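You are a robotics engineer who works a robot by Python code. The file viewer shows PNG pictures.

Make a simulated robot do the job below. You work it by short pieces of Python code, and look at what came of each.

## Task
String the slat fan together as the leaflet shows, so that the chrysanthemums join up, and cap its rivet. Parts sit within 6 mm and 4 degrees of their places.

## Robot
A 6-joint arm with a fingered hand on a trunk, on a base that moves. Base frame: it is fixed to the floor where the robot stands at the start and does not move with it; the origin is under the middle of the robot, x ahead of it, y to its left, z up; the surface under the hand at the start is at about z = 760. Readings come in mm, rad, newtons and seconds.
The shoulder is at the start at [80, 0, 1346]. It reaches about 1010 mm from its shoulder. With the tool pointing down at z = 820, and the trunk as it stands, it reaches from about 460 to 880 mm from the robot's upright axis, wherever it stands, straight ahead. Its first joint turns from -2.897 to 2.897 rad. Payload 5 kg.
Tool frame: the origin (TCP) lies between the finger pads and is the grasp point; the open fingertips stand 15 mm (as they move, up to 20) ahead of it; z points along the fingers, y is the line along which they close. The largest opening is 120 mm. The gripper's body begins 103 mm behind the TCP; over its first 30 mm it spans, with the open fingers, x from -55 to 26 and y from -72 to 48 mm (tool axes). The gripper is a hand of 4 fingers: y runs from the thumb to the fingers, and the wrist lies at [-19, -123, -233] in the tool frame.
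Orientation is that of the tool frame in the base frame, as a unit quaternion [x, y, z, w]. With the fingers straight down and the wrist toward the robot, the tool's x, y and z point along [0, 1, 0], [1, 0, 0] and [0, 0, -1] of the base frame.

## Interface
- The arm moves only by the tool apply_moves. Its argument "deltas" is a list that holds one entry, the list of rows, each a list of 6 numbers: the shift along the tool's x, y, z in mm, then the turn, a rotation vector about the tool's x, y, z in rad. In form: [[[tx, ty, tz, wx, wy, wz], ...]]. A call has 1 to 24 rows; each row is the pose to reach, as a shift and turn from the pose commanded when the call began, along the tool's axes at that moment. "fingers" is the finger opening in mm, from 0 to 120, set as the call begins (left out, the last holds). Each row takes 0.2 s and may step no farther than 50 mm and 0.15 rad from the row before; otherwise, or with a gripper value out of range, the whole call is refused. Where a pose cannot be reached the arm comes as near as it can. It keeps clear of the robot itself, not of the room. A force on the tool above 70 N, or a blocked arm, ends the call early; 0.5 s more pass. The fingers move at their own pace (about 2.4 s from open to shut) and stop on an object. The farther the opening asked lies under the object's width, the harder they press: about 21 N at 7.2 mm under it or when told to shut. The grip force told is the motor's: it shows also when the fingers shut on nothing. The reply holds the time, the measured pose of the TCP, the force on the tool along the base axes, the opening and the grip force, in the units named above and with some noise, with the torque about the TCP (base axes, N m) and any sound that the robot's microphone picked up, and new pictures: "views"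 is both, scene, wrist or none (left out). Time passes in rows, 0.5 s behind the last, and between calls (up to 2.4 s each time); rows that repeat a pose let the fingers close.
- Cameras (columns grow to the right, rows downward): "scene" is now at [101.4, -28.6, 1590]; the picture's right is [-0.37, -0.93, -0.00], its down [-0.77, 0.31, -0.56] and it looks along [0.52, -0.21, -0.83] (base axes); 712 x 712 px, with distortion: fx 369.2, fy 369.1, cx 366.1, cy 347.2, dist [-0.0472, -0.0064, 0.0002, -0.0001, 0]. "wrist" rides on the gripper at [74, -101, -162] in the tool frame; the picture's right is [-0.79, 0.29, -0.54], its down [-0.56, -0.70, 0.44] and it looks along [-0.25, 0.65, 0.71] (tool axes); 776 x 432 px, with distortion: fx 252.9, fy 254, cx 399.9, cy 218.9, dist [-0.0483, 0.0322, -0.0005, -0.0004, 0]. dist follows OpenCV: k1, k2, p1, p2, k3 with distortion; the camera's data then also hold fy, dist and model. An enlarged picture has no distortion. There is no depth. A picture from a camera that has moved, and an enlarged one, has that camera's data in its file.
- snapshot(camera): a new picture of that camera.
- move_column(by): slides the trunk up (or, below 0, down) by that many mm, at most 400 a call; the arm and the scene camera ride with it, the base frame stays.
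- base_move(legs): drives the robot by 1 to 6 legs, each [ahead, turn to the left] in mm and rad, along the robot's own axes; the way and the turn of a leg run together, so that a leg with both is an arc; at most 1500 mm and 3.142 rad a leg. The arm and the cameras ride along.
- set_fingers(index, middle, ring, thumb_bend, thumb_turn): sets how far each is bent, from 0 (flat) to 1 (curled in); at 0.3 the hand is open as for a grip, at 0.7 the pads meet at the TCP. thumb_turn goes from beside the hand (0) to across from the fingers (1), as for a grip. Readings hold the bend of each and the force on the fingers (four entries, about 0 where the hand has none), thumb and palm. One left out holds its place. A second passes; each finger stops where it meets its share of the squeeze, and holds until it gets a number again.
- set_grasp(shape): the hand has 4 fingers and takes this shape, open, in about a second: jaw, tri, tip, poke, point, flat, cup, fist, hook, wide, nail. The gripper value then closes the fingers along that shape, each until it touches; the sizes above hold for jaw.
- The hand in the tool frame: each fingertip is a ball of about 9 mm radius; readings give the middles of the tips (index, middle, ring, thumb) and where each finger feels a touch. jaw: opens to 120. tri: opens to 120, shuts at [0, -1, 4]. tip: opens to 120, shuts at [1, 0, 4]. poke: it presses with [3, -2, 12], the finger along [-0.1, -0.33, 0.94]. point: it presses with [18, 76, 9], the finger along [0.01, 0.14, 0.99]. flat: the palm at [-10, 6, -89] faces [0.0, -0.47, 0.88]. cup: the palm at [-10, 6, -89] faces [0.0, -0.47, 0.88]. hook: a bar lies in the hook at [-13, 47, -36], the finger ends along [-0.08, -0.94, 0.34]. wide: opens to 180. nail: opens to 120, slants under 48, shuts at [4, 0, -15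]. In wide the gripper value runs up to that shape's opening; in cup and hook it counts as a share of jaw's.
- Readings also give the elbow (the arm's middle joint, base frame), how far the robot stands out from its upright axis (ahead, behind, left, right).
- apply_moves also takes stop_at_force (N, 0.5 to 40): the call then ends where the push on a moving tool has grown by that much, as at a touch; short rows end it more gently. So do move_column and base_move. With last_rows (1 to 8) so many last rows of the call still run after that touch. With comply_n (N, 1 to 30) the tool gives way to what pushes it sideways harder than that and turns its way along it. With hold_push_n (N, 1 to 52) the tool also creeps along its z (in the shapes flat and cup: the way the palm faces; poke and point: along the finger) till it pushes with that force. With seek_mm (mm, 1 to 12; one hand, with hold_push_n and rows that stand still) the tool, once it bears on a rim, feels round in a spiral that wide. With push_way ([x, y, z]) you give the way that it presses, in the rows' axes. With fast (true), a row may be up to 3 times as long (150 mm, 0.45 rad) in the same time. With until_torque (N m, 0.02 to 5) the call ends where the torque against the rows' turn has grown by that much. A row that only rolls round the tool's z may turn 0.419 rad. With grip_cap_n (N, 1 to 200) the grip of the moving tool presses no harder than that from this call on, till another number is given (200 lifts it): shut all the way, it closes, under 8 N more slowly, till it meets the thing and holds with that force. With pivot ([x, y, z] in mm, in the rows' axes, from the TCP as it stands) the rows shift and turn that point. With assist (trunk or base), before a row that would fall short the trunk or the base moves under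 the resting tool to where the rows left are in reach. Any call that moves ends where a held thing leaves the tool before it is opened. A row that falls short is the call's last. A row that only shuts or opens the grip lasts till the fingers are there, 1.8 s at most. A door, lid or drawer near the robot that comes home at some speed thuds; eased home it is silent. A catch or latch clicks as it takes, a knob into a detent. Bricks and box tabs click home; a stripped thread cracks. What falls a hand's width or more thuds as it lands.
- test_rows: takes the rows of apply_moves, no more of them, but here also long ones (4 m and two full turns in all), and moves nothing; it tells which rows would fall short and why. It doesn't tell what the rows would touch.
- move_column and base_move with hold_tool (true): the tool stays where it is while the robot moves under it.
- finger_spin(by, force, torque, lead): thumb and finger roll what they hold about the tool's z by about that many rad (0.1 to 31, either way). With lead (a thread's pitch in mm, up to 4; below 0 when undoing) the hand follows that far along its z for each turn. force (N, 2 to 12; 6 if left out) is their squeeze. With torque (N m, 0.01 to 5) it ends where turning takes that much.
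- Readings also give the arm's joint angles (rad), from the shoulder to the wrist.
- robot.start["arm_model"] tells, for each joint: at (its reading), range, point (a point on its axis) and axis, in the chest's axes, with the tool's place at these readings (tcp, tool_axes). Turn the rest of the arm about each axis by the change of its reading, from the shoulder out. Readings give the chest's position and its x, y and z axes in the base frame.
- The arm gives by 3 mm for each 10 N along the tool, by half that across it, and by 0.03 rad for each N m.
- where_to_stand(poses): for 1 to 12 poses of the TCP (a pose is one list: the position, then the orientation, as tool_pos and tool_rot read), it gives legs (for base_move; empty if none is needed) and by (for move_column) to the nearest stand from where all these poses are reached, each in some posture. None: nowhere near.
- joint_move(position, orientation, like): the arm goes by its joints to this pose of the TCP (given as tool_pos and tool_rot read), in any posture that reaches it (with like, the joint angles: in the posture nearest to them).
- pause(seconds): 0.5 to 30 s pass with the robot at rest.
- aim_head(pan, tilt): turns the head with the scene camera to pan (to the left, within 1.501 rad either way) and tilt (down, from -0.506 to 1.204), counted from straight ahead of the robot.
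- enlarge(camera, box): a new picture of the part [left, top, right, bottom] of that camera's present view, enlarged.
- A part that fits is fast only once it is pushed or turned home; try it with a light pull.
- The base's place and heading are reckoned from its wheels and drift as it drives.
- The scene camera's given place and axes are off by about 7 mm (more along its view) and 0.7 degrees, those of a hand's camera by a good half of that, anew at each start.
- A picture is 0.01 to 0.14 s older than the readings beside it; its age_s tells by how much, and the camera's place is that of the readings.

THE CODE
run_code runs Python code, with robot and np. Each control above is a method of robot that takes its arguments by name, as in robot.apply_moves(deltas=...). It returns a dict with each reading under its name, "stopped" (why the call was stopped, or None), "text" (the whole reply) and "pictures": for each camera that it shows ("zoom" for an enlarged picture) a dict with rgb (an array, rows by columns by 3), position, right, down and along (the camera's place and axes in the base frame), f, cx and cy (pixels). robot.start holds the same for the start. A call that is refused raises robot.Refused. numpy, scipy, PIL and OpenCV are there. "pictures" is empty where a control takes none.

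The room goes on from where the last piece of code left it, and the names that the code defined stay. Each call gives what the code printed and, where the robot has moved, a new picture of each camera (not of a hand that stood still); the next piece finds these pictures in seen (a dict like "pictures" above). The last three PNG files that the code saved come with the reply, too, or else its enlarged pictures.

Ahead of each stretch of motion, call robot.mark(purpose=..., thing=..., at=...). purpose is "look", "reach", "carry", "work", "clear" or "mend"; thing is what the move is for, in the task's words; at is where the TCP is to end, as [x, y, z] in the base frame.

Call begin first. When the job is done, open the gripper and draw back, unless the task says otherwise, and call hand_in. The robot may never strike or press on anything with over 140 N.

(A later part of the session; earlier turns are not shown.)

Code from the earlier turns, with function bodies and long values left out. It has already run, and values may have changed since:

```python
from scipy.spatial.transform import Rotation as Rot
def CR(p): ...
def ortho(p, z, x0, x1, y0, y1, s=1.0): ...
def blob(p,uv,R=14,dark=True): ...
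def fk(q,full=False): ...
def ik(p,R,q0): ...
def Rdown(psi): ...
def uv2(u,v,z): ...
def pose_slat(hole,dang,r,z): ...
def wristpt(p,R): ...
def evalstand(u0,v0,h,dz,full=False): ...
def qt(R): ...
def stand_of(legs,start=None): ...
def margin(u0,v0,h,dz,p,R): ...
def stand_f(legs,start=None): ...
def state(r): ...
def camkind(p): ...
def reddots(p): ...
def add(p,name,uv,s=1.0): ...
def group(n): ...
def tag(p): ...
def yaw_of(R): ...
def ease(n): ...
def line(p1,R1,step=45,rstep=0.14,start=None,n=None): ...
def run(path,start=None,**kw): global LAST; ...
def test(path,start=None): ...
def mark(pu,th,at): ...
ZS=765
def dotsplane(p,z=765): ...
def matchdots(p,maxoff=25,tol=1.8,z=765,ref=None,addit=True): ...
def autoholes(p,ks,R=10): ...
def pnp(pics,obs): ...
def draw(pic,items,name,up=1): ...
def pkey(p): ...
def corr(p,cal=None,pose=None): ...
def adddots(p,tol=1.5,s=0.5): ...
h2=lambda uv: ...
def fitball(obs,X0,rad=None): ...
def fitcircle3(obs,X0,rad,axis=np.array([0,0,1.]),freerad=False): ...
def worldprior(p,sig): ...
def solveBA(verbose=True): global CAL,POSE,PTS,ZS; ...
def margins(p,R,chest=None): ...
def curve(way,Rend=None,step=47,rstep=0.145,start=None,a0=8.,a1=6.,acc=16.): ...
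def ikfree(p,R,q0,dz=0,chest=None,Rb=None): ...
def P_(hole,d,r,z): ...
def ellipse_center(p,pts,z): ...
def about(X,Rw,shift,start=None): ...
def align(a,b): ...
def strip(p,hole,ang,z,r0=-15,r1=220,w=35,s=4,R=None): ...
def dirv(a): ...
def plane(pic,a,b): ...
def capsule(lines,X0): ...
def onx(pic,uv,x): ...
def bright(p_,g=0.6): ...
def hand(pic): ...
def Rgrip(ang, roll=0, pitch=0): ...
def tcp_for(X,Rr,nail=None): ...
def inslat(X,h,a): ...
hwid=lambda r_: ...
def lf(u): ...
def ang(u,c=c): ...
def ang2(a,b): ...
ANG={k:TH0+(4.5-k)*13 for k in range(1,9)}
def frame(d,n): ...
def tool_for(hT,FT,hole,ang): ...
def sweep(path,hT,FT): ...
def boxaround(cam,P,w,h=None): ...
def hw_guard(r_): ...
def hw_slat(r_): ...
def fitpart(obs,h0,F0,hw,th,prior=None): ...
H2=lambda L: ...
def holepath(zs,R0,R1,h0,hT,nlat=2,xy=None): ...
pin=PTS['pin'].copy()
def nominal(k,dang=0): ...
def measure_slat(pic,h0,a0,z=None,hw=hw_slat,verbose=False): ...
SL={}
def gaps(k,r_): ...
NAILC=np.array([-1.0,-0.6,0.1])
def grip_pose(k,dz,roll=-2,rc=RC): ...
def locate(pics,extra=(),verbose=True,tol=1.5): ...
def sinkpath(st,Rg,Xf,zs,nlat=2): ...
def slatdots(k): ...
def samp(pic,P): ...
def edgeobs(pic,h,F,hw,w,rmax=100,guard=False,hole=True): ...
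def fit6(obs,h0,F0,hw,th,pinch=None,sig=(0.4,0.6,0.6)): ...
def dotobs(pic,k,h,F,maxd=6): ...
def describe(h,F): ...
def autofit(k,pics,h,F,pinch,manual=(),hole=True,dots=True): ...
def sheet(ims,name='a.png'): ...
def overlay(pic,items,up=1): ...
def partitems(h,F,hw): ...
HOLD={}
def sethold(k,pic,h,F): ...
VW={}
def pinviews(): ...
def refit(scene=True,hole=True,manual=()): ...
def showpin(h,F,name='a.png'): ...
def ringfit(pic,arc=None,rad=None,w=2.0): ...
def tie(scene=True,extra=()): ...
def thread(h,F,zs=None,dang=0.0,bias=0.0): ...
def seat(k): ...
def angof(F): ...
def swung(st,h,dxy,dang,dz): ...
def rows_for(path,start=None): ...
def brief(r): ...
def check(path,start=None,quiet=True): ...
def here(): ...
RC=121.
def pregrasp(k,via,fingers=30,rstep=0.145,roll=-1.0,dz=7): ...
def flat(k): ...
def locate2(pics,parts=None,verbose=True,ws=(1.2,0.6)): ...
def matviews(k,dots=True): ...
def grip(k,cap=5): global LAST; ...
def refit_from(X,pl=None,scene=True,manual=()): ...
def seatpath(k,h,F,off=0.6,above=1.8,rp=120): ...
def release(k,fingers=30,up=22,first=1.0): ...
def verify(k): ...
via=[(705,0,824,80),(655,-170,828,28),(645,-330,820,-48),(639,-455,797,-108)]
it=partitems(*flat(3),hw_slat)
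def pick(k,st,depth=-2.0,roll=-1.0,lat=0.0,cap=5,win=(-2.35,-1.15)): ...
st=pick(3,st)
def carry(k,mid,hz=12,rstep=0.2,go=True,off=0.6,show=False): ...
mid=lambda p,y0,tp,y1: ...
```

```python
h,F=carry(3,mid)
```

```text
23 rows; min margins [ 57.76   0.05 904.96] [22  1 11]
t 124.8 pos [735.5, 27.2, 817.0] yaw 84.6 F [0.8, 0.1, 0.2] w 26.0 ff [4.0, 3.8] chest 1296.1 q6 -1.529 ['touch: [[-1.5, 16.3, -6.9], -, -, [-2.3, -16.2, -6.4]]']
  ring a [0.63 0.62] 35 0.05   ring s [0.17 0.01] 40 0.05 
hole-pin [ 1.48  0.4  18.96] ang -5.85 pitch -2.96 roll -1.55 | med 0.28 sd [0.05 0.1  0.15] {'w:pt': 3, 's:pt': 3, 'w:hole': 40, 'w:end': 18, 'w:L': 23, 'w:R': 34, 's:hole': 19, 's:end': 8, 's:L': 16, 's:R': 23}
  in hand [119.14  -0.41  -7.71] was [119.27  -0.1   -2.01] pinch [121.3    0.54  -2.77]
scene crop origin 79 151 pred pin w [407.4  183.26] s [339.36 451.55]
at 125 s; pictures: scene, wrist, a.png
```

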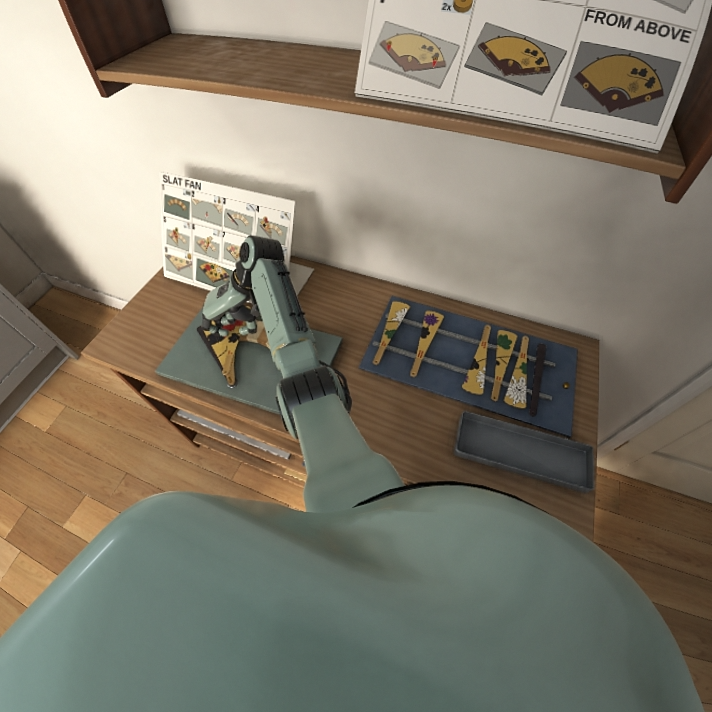

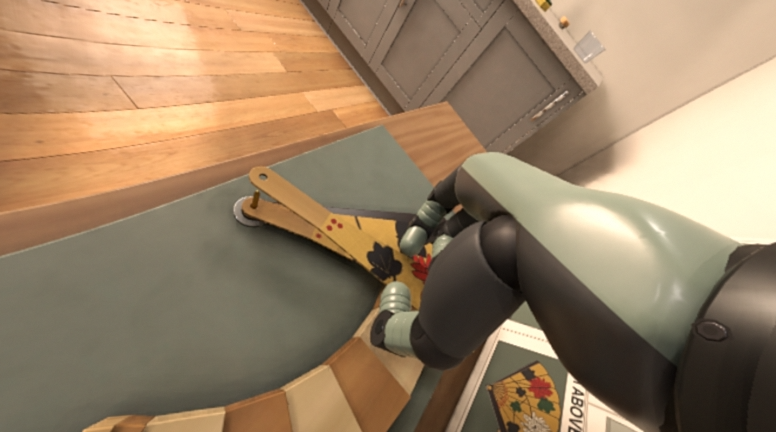

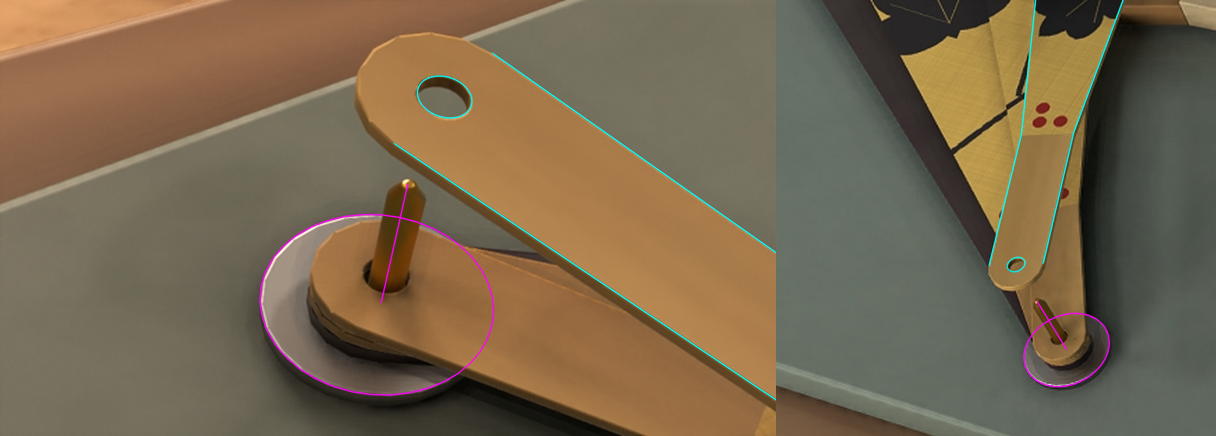

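```python
def thread2(k,h,F,off=0.6,pitch=0.0,zend=-6,bias=0.0):
    st=hand(VW['a']);p,R=st;hT=R.T@(h-p);z0=(h-pin)[2]
    a=np.degrees(np.arctan2(F[1,0],F[0,0]));pit=np.degrees(np.arcsin(F[2,0]))
    Rt=Rot.from_rotvec([0,0,np.radians(ANG[k]+off-a)]).as_matrix()@Rot.from_rotvec(np.radians(pit-pitch)*dirv(a+90)).as_matrix()@R
    print('new pitch',np.degrees(np.arcsin((Rt@R.T@F)[2,0])))
    n=max(1,int(np.ceil((z0-5.5)/5.5)));zs=list(np.linspace(z0,5.5,n+1)[1:])+[4.0,1.8,-1]+([-3.5,zend] if zend<-4.5 else [zend])
    return holepath(zs,R,Rt,h,hT,nlat=max(2,n),xy=pin[:2]+bias*F[:2,0]),st
sethold(3,VW['a'],h,F);path,st=thread2(3,h,F);check(path)
mark('carry','slat 3',path[-1][0]);run(path,start=st,stop_at_force=2.5)
pinviews();tie();h,F=refit(hole=False);showpin(h,F)
```

```text
new pitch -7.425053206980078e-15
8 rows; min margins [  58.92    0.48 1016.19] [0 0 7]
t 126.7 pos [734.6, 25.3, 797.6] yaw 85.0 F [0.2, -0.1, -0.5] w 26.0 ff [3.7, 3.8] chest 1296.1 q6 -1.477 ['touch: [[-1.9, 15.6, -7.4], -, -, [-1.7, -15.4, -7.0]]']
  ring a [-0.1   0.19] 31 0.04   ring s [0.05 0.02] 40 0.05 
hole-pin [ 0.36 -1.    0.24] ang -5.30 pitch -3.34 roll -1.19 | med 0.23 sd [0.08 0.15 0.23] {'w:pt': 3, 's:pt': 3, 'w:end': 17, 'w:L': 17, 'w:R': 30, 's:end': 8, 's:L': 6, 's:R': 23}
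  in hand [118.51  -0.37 -14.15] was [119.14  -0.41  -7.71] pinch [121.29   0.35  -2.14]
scene crop origin 79 151 pred pin w [406.79 179.94] s [339.29 451.42]
at 127 s; pictures: scene, wrist, a.png
```

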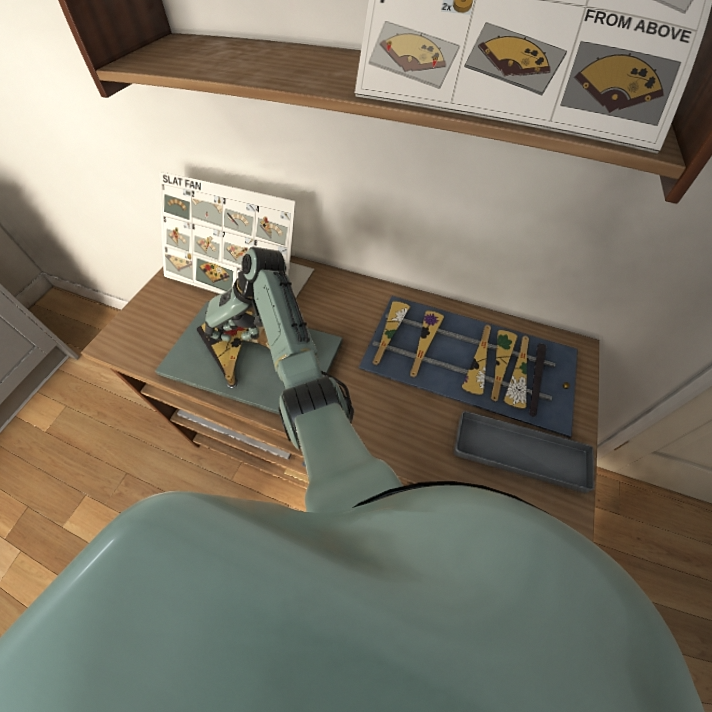

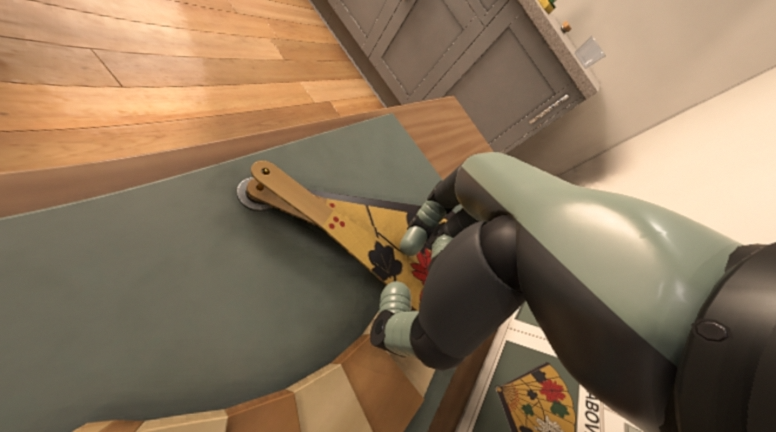

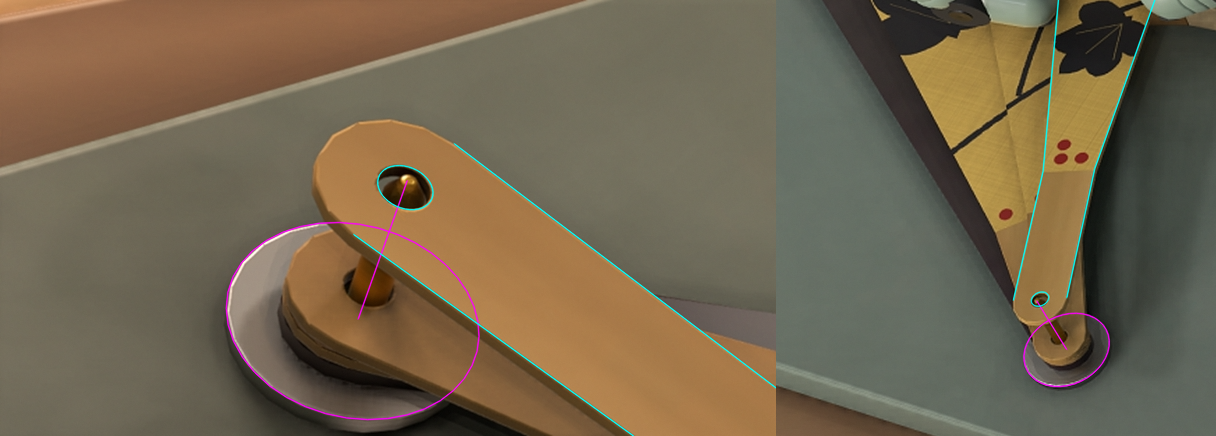

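```python
def seatpath(k,h,F,off=0.6,above=1.8,rp=121,first=None):
    st=hand(VW['a']);a=np.degrees(np.arctan2(F[1,0],F[0,0]));dang=ANG[k]+off-a;pit=np.arcsin(F[2,0])
    zp=h[2]+rp*F[2,0];D=zp-(seat(k)+above);Dh=h[2]-seat(k)
    if D>5:
        n=max(1,int(np.ceil((D-3.5)/4.5)));ds=list(np.linspace(0,D-3.5,n+1)[1:])+[D-1.5,D]
    else: ds=[D/2,D]
    if first is not None: ds=[first]+ds
    path=[]
    for i,d in enumerate(ds):
        t=1 if first is not None else min(1,(i+1)/2);out=0
        if pit>0 and d>Dh: out=rp*(np.cos(np.arcsin((zp-d-seat(k))/rp))-np.cos(pit))
        path.append(swung(st,h,t*(pin-h)[:2]+out*dirv(ANG[k])[:2],t*dang,-d))
    print('down',np.round(ds,1),'dang %.2f'%dang);return path,st
sethold(3,VW['a'],h,F);path,st=seatpath(3,h,F,first=0.3,above=2.0);check(path)
mark('carry','slat 3',path[-1][0]);run(path,start=st,stop_at_force=1.5)
pinviews();tie();h,F=refit_from(np.r_[pin[:2],seat(3)+5],pl=np.array([121,0.5,-2.4]));showpin(h,F);print('seat',seat(3)-pin[2],'pinch above seat',h[2]+121*F[2,0]-seat(3))
```

```text
down [ 0.3  4.2  8.4 10.4 11.9] dang -0.45
5 rows; min margins [  56.8     0.52 1014.85] [4 0 4]
t 128.5 pos [733.3, 26.5, 785.6] yaw 84.6 F [-0.3, -0.2, -0.1] w 26.0 ff [3.8, 3.8] chest 1296.1 q6 -1.449 ['touch: [[-2.3, 16.0, -7.1], -, -, [-2.2, -16.2, -6.1]]', "stopped in row 5: the force on the tool changed by as much as was asked; the commanded pose now lies on the row's line, as far along as the tool got"]
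  ring a [0.62 0.31] 28 0.05   ring s [-0.    0.04] 40 0.05 
hole-pin [ -0.08   0.15 -17.21] ang -5.49 pitch -0.56 roll -0.23 | med 0.32 sd [0.07 0.13 0.21] {'w:pt': 3, 's:pt': 3, 'w:hole': 30, 'w:end': 15, 'w:L': 20, 'w:R': 27, 's:hole': 16, 's:end': 7, 's:L': 21, 's:R': 23}
  in hand [118.86  -0.64  -7.84] pinch [121.04  -0.16  -1.69]
scene crop origin 79 143 pred pin w [416.89 179.04] s [339.39 443.84]
seat -20.694960873868695 pinch above seat 2.310481849363555
at 129 s; pictures: scene, wrist, a.png
```

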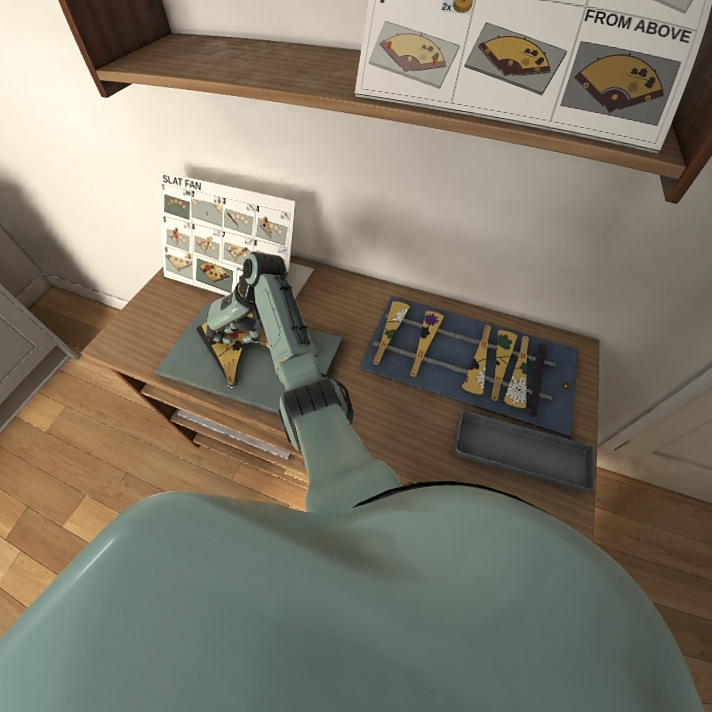

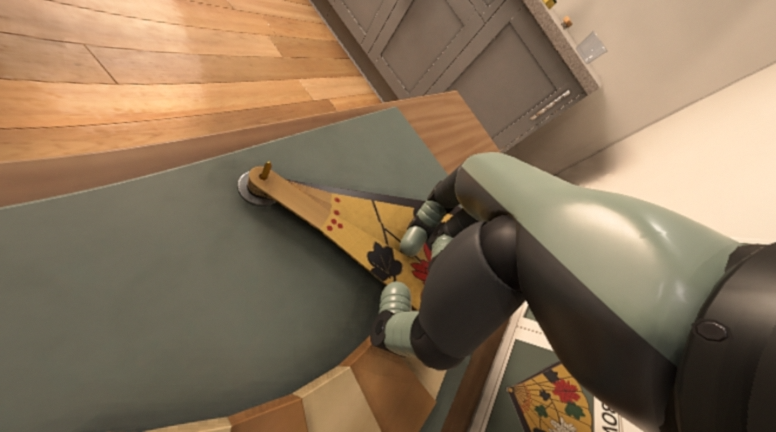

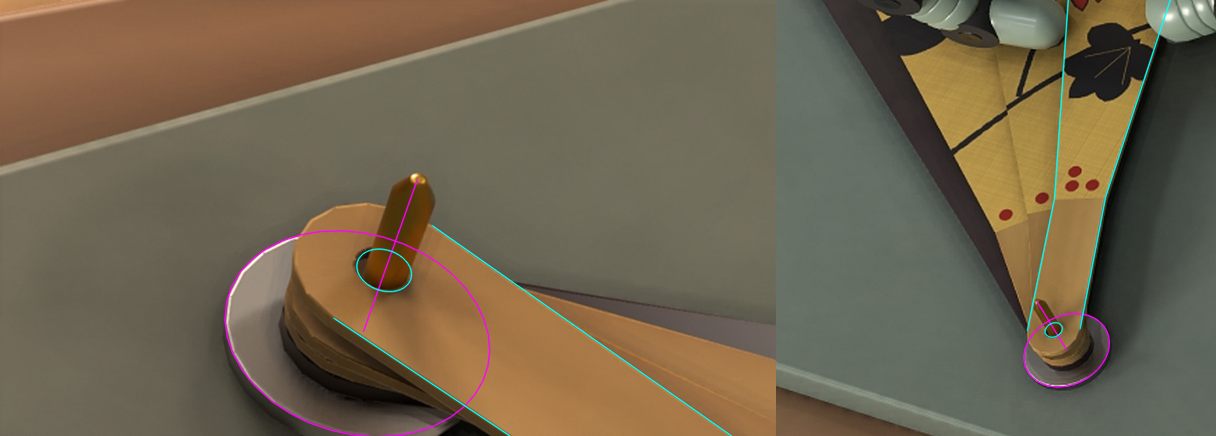

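```python
st=hand(VW['a']);path=[swung(st,h,(0,0),-0.6,0.3)]
mark('carry','slat 3',path[-1][0]);run(path,start=st)
release(3,first=0.7);verify(3)
```

```text
t 129.1 pos [734.2, 24.4, 787.3] yaw 83.8 F [-0.5, -0.3, -0.6] w 26.0 ff [3.9, 3.7] chest 1296.1 q6 -1.449 ['touch: [[-2.1, 16.1, -7.1], -, -, [-1.5, -15.8, -6.6]]']
t 130.6 pos [733.7, 24.3, 808.5] yaw 83.8 F [0.4, -0.1, 0.5] w 29.5 ff [0.0, 0.1] chest 1296.1 q6 -1.501 []
  ring a [0.62 0.31] 34 0.05   ring s [-0.07 -0.11] 40 0.05 
hole-pin [  0.3   -0.17 -20.04] ang -6.37 pitch -0.41 roll 0.39 | med 0.17 sd [0.1  0.29 0.58] {'w:pt': 3, 's:pt': 3, 'w:end': 8, 'w:L': 2, 'w:R': 23, 's:end': 7, 's:R': 23, 's:L': 3}
  nominal z -20.694960873868695 ang -6.350000000000001
at 131 s; pictures: scene, wrist, a.png, b.png
```

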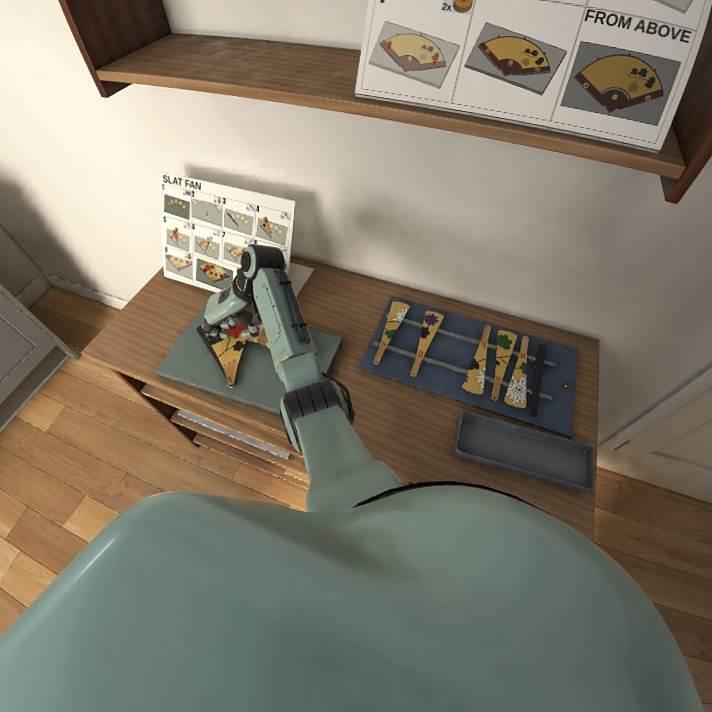

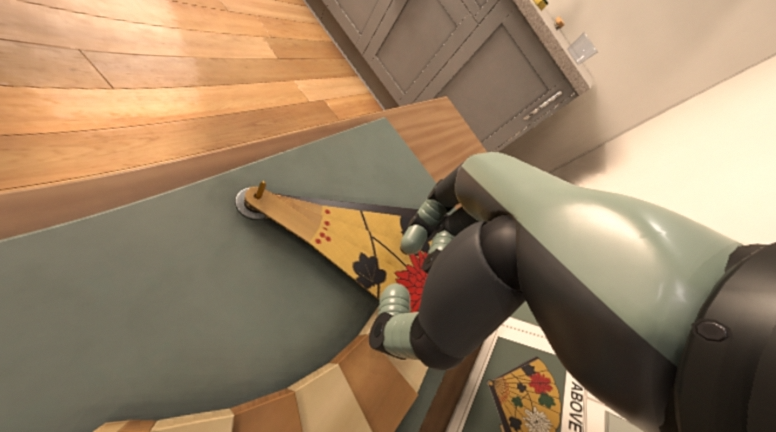

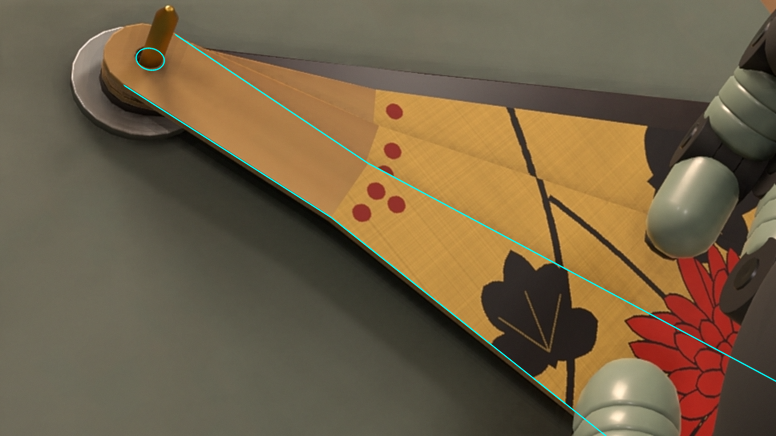

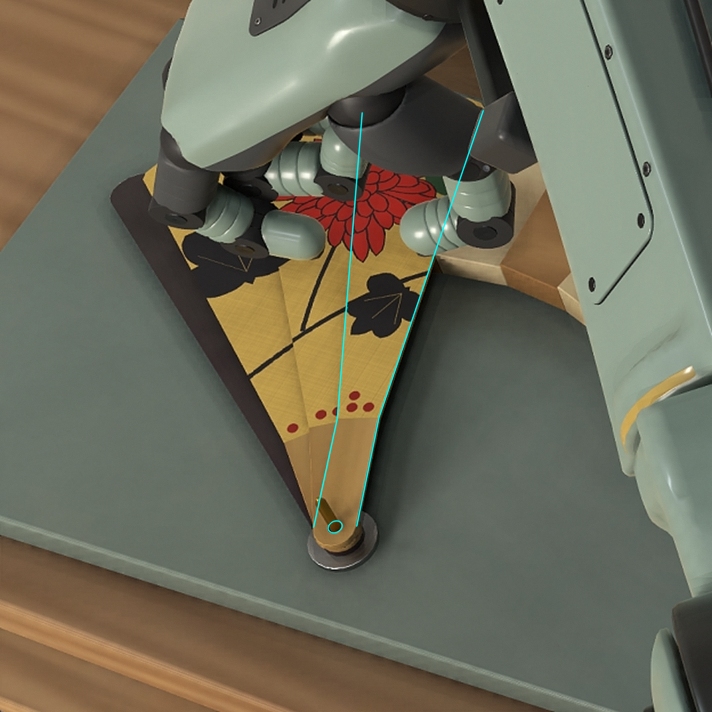

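```python
st=pregrasp(4,[(712,-25,824,78),(655,-230,826,62),(615,-480,815,61),(601,-610,796,61.2)])
if st is not None:
    it=partitems(*flat(4),hw_slat);sheet([overlay(VW['m'][0],it),overlay(VW['f'],it)])
```

```text
18 rows; min margins [ 23.58   0.08 934.84] [17 12  7]
t 134.7 pos [602.0, -633.7, 775.4] yaw 61.4 F [-0.5, 0.3, -0.2] w 29.6 ff [0.0, 0.0] chest 1296.1 q6 -1.745 []
[4.5, 24.1, -13.1] [3.5, -25.8, -15.7]
w n 6 corr [ 0.3  -0.34  1.21  0.25  1.5  -0.54] rms 0.47
  edges 408 corr [ 0.59 -0.31  1.29  1.53 -0.92  0.12] med 0.13
  nail mid [122.63   2.03   4.22] yaw err 0.13 roll -0.92
at 135 s; pictures: scene, wrist, a.png
```

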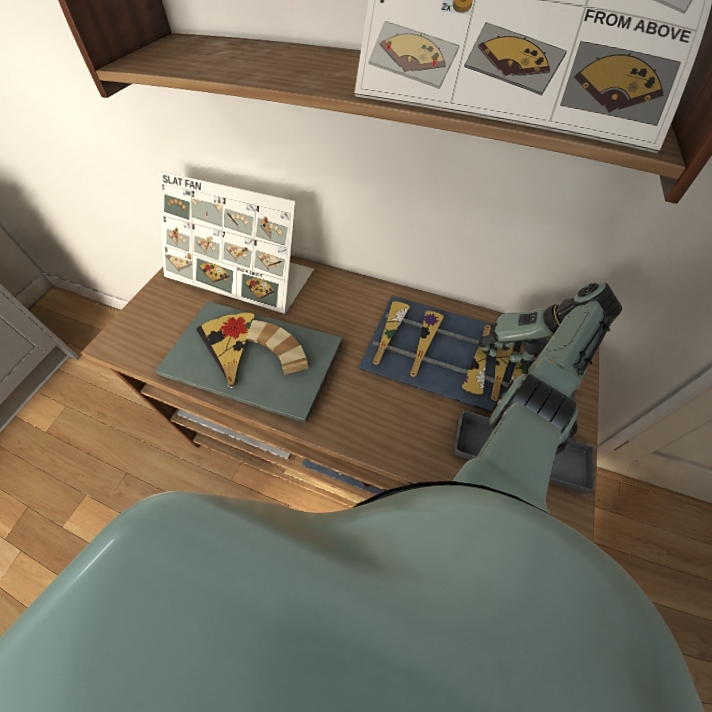

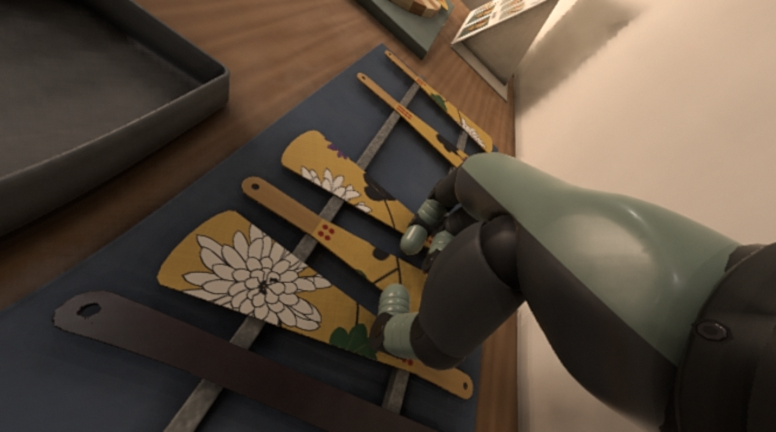

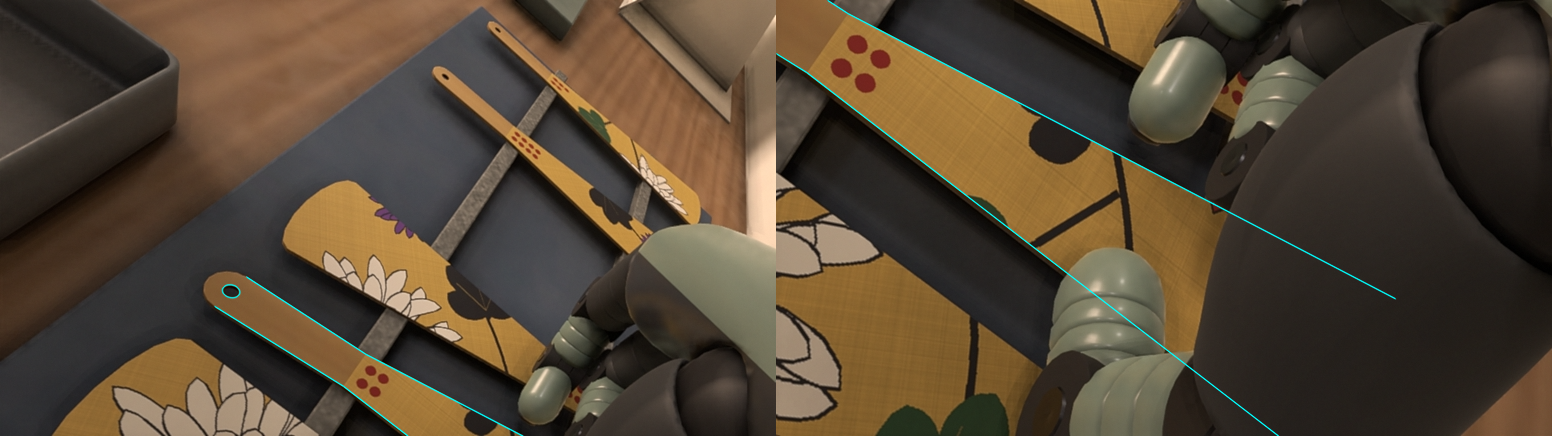

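```python
def pick(k,st,depth=-1.8,roll=-1.0,lat=0.0,cap=5,win=(-2.35,-1.15)):
    h1,a1=SL[k];z0=(st[0]+st[1]@NAILC)[2]-ZS
    zs=[z0-1.5,3.0,0.9,depth+0.9,depth] if z0>5.5 else [z0-0.5,min(z0-1,2.6),0.9,depth+0.9,depth]
    path=sinkpath(st,Rgrip(a1,roll),h1+RC*dirv(a1)+lat*dirv(a1+90),zs)
    mark('reach','slat %d'%k,path[-1][0]);run(path,start=st,stop_at_force=2.5)
    st=matviews(k);q=inslat(st[0]+st[1]@NAILC,*SL[k])
    if not win[0]<q[2]<win[1] or abs(q[1]-lat)>1.6: print('check depth');return st
    return grip(k,cap)
RC=122.
st=pick(4,st)
```

```text
t 136.1 pos [600.0, -636.0, 772.3] yaw 61.4 F [-0.5, 0.3, 0.6] w 29.6 ff [0.0, 0.1] chest 1296.1 q6 -1.733 []
w n 4 corr [ 0.04  0.81  0.14 -0.62  0.04 -0.11] rms 0.13
  edges 405 corr [-0.3   1.11  1.43  1.77 -0.62  0.73] med 0.14
  nail mid [121.76  -0.09  -0.6 ] yaw err 0.12 roll -0.88
check depth
at 136 s; pictures: scene, wrist, 441_zoom.png, 442_zoom.png, 443_zoom.png
```

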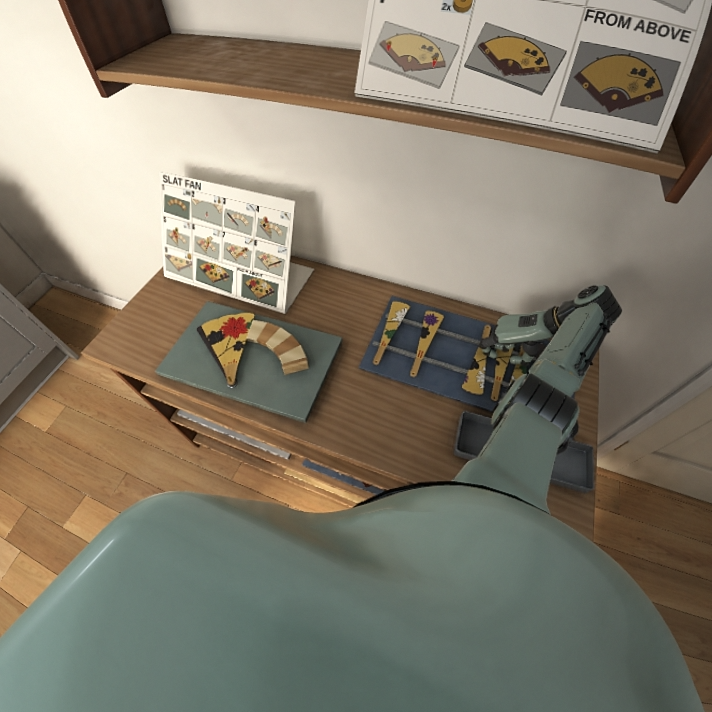

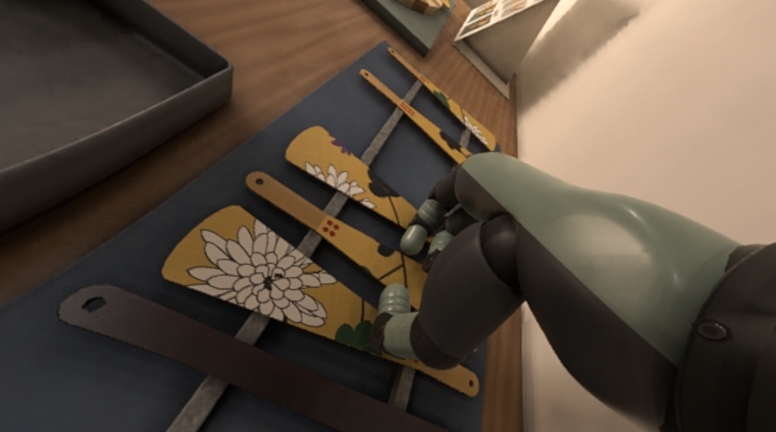

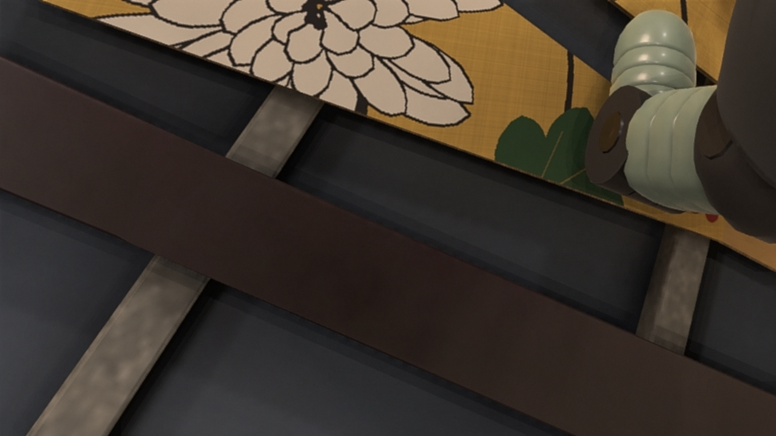

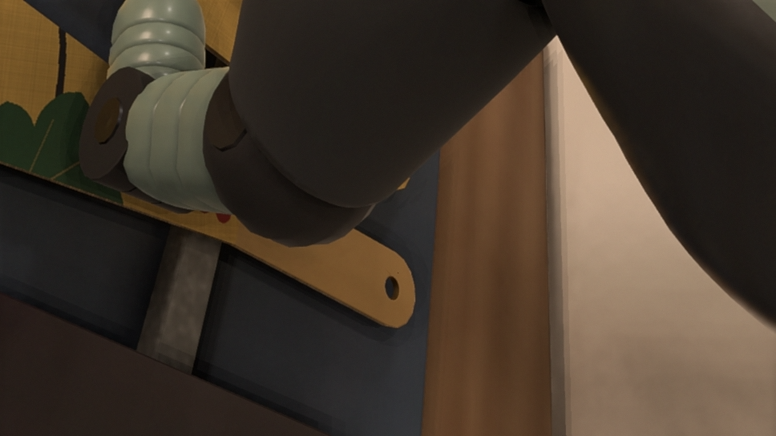

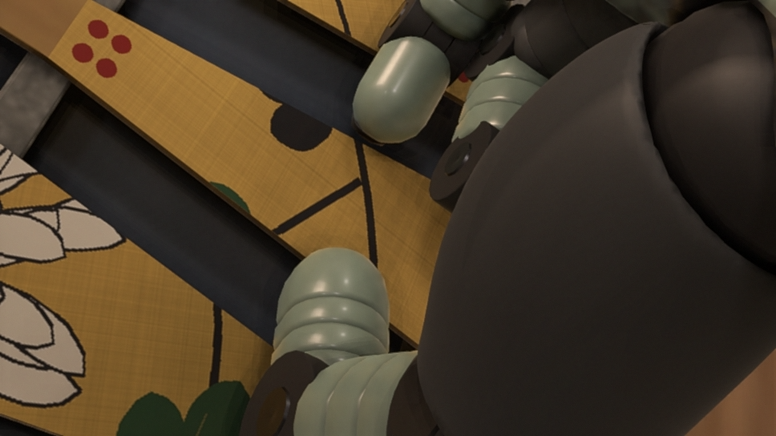

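```python
def deepen(k,depth=-1.75,win=(-2.35,-1.15),cap=5):
    st=matviews(k,dots=False);q=inslat(st[0]+st[1]@NAILC,*SL[k])
    if not win[0]<q[2]<win[1]:
        p,R=st;path=[(p+[0,0,depth-q[2]]-q[1]*dirv(SL[k][1]+90),R)]
        mark('reach','slat %d'%k,path[-1][0]);run(path,start=st,stop_at_force=2.5)
        st=matviews(k,dots=False);q=inslat(st[0]+st[1]@NAILC,*SL[k])
    if win[0]<q[2]<win[1] and abs(q[1])<1.6: return grip(k,cap)
    print('check depth');return st
st=deepen(4,depth=-1.65)
```

```text
edges 404 corr [-0.24  1.07  1.45  1.5  -0.86  0.81] med 0.13
  nail mid [121.77  -0.09  -0.62] yaw err 0.11 roll -0.90
t 136.6 pos [599.0, -635.4, 769.6] yaw 61.4 F [-0.7, 0.3, 0.3] w 29.6 ff [0.0, 0.0] chest 1296.1 q6 -1.728 []
  edges 399 corr [-0.8   0.34  0.36  2.16 -0.13 -0.06] med 0.14
  nail mid [121.8   -0.15  -1.98] yaw err 0.12 roll -0.90
t 137.7 pos [599.1, -635.6, 770.1] yaw 61.4 F [0.0, 0.2, -0.1] w 26.3 ff [4.4, 4.4] chest 1296.1 q6 -1.73 ['mean force: [0.05, -0.04, 0.61]', 'touch: [[-1.7, 15.8, -7.3], -, -, [-2.3, -16.2, -7.2]]']
[4.0, 21.9, -15.1] [3.0, -24.5, -16.1]
w n 1 corr [-0.49 -1.22  0.66  1.02 -0.35  0.15] rms 0.05
  edges 281 corr [-0.88  0.93  0.58  4.09  0.48 -0.19] med 0.12
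  nail mid [122.13  -0.14  -1.76] yaw err 0.18 roll -0.82
hole-pin [-121.06 -614.24  -35.78] ang -29.08 pitch 0.41 roll 1.56 | med 0.19 sd [0.08 0.14 0.24] {'w:pt': 8, 'w:hole': 20, 'w:end': 9, 'w:L': 31, 'w:R': 33}
  in hand [121.25  -0.14  -0.71] pinch [123.13   0.64  -2.35]
at 138 s; pictures: scene, wrist, a.png
```

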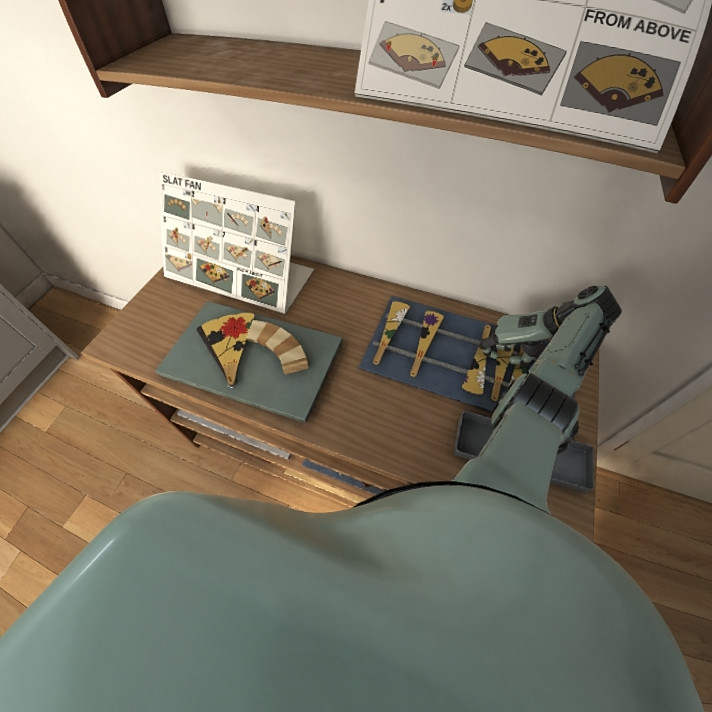

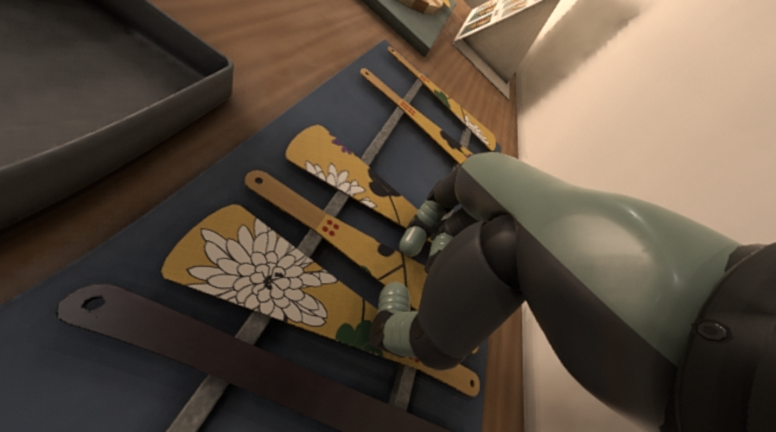

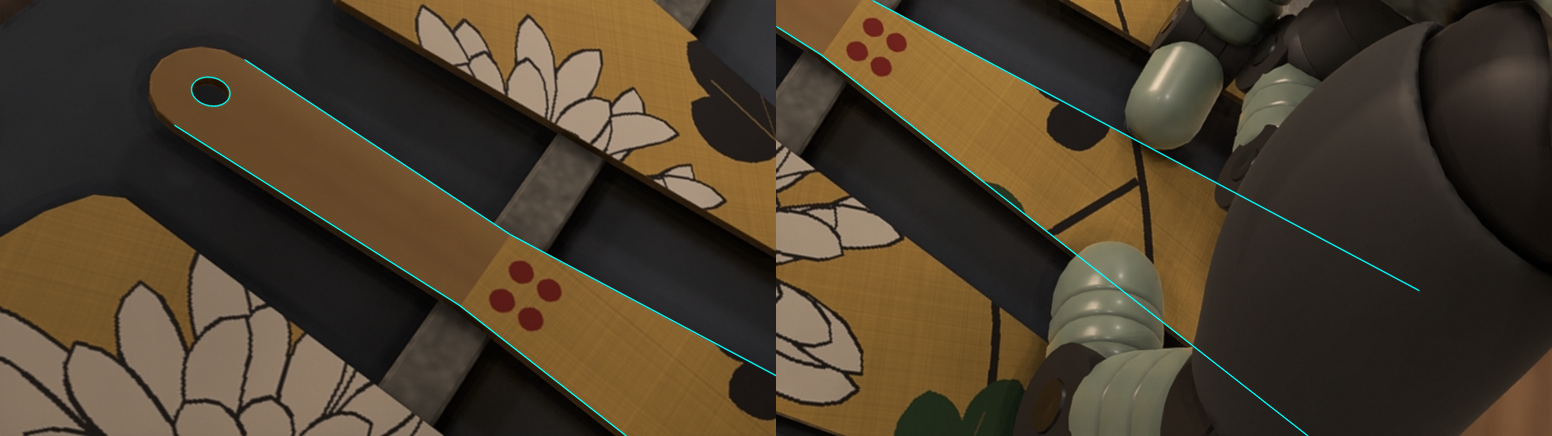

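```python
mid4=lambda p,y0,tp,y1:[(p[0]+6,p[1]+35,p[2]+38,y0),(635,-420,822,61),(675,-200,829,63),(712,-70,828,68)]
r=carry(4,mid4,hz=10,rstep=0.145,off=0.4)
if r: h,F=r
```

```text
18 rows; min margins [ 20.57   0.08 945.72] [ 0  4 10]
[[ 599.5 -634.5  778.1   61.6  283.8  703.7  778.9  288.9  913.7  780.4]
 [ 600.6 -628.4  797.8   61.7  278.   701.8  798.7  282.8  911.8  800.1]
 [ 606.5 -593.7  810.3   61.4  243.9  691.   811.3  249.7  901.   812.6]
 [ 613.8 -549.2  815.3   61.2  200.8  676.9  816.4  207.2  886.8  817.6]
 [ 621.  -504.5  818.2   61.1  157.6  662.7  819.3  164.4  872.6  820.4]
 [ 628.3 -459.8  820.3   61.   114.4  648.5  821.4  121.5  858.4  822.5]
 [ 635.8 -415.1  822.2   61.    71.2  634.5  823.4   78.4  844.4  824.4]
 [ 643.4 -370.4  824.2   61.1   28.4  620.5  825.4   35.1  830.4  826.3]
 [ 650.9 -325.8  826.    61.4  -14.1  606.5  827.4   -8.5  816.4  828.1]
 [ 658.7 -281.1  827.6   61.9  -56.4  592.8  829.   -52.4  802.7  829.6]
 [ 667.2 -236.6  828.7   62.4  -98.6  579.7  830.1  -96.6  789.7  830.6]
 [ 676.8 -192.3  829.    63.1 -140.9  567.8  830.5 -141.5  777.8  830.9]
 [ 688.8 -148.5  828.9   64.5 -182.4  558.2  830.4 -187.8  768.2  830.8]
 [ 701.9 -105.1  828.5   66.3 -223.   550.1  830.1 -235.3  759.7  830.4]
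 [ 714.2  -61.5  827.6   68.4 -263.1  541.2  829.3 -282.9  750.2  829.5]
 [ 723.1  -26.3  822.4   70.1 -294.7  533.2  824.1 -320.8  741.5  824.2]
 [ 727.8   -6.2  817.6   71.2 -312.4  528.5  819.3 -342.6  736.3  819.3]
 [ 729.1   -0.7  816.2   71.6 -317.2  527.1  817.9 -348.5  734.8  817.9]]
not run
at 138 s; pictures: none, as the robot has not moved
```

```python
mid4=lambda p,y0,tp,y1:[(p[0]+6,p[1]+35,p[2]+38,y0),(630,-420,822,61),(662,-200,829,63),(700,-70,828,68)]
r=carry(4,mid4,hz=10,rstep=0.145,off=0.4)
if r: h,F=r
```

```text
18 rows; min margins [ 20.57   0.08 940.16] [ 0  4 10]
t 141.7 pos [732.2, -0.9, 813.6] yaw 71.1 F [-0.2, -0.3, -0.3] w 26.2 ff [4.2, 4.3] chest 1296.1 q6 -1.508 ['touch: [[-2.8, 16.2, -6.8], -, -, [-2.5, -17.2, -6.0]]']
  ring a [1.46 0.04] 37 0.05   ring s [-0.02 -0.05] 40 0.05 
hole-pin [ 2.92 -1.25 17.78] ang -18.88 pitch -4.95 roll -0.29 | med 0.28 sd [0.04 0.12 0.18] {'w:pt': 4, 's:pt': 4, 'w:hole': 40, 'w:end': 18, 'w:L': 20, 'w:R': 33, 's:hole': 12, 's:end': 8, 's:L': 17, 's:R': 23}
  in hand [120.41  -1.43  -9.87] was [121.25  -0.14  -0.71] pinch [122.75   0.37  -1.33]
scene crop origin 48 143 pred pin w [412.42 188.43] s [308.29 443.99]
at 142 s; pictures: scene, wrist, a.png
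```

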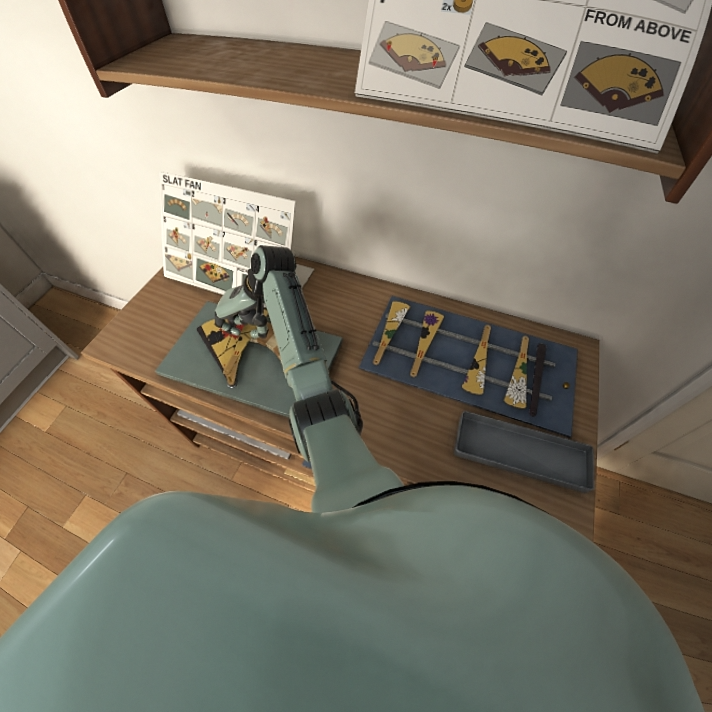

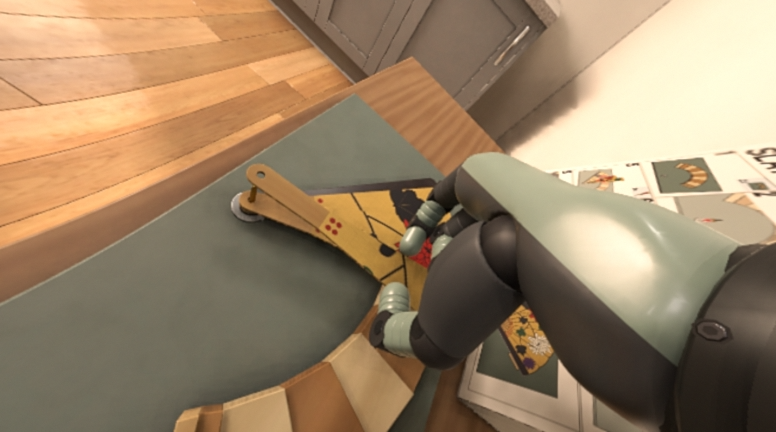

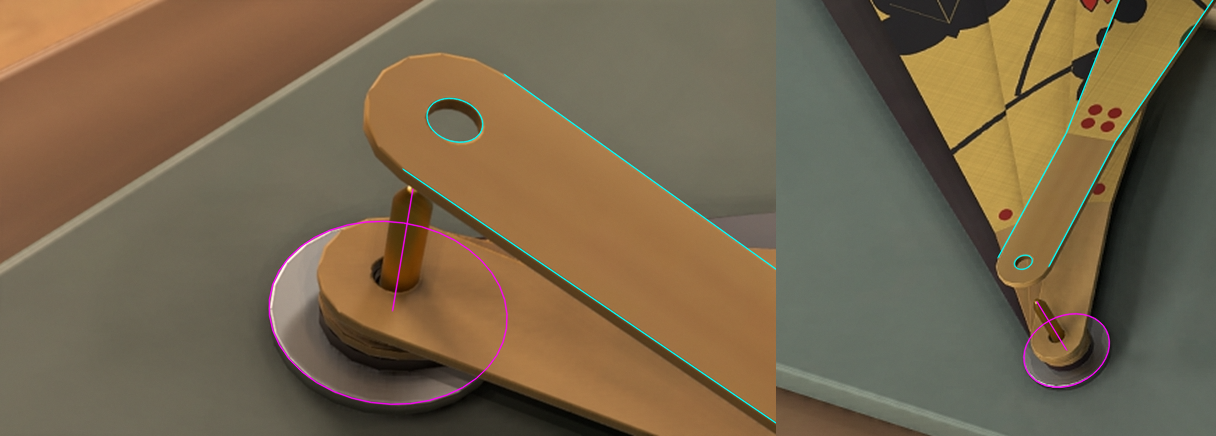

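```python
sethold(4,VW['a'],h,F);path,st=thread2(4,h,F,off=0.4,pitch=-2.5,zend=-5);check(path)
mark('carry','slat 4',path[-1][0]);run(path,start=st,stop_at_force=2.5)
pinviews();tie();h,F=refit(hole=False);showpin(h,F)
```

```text
new pitch -2.5000000000000053
8 rows; min margins [ 88.09   0.5  988.71] [0 0 7]
t 143.7 pos [728.4, -0.6, 795.6] yaw 71.0 F [0.0, -0.4, 1.5] w 24.1 ff [4.8, 4.6] chest 1296.1 q6 -1.459 ['touch: [[-1.4, 16.5, -6.6], -, -, [-1.9, -16.0, -7.7]]']
  ring a [ 0.   -0.02] 33 0.05   ring s [-0.06 -0.  ] 40 0.05 
hole-pin [1.54 2.54 1.98] ang -20.22 pitch -5.65 roll -3.02 | med 0.20 sd [0.07 0.18 0.27] {'w:pt': 4, 's:pt': 4, 'w:end': 13, 'w:L': 24, 'w:R': 32, 's:end': 8, 's:L': 17, 's:R': 23}
  in hand [119.22   1.73 -15.6 ] was [120.41  -1.43  -9.87] pinch [122.22  -0.2   -0.58]
scene crop origin 48 143 pred pin w [404.84 180.22] s [308.1  443.89]
at 144 s; pictures: scene, wrist, a.png
```

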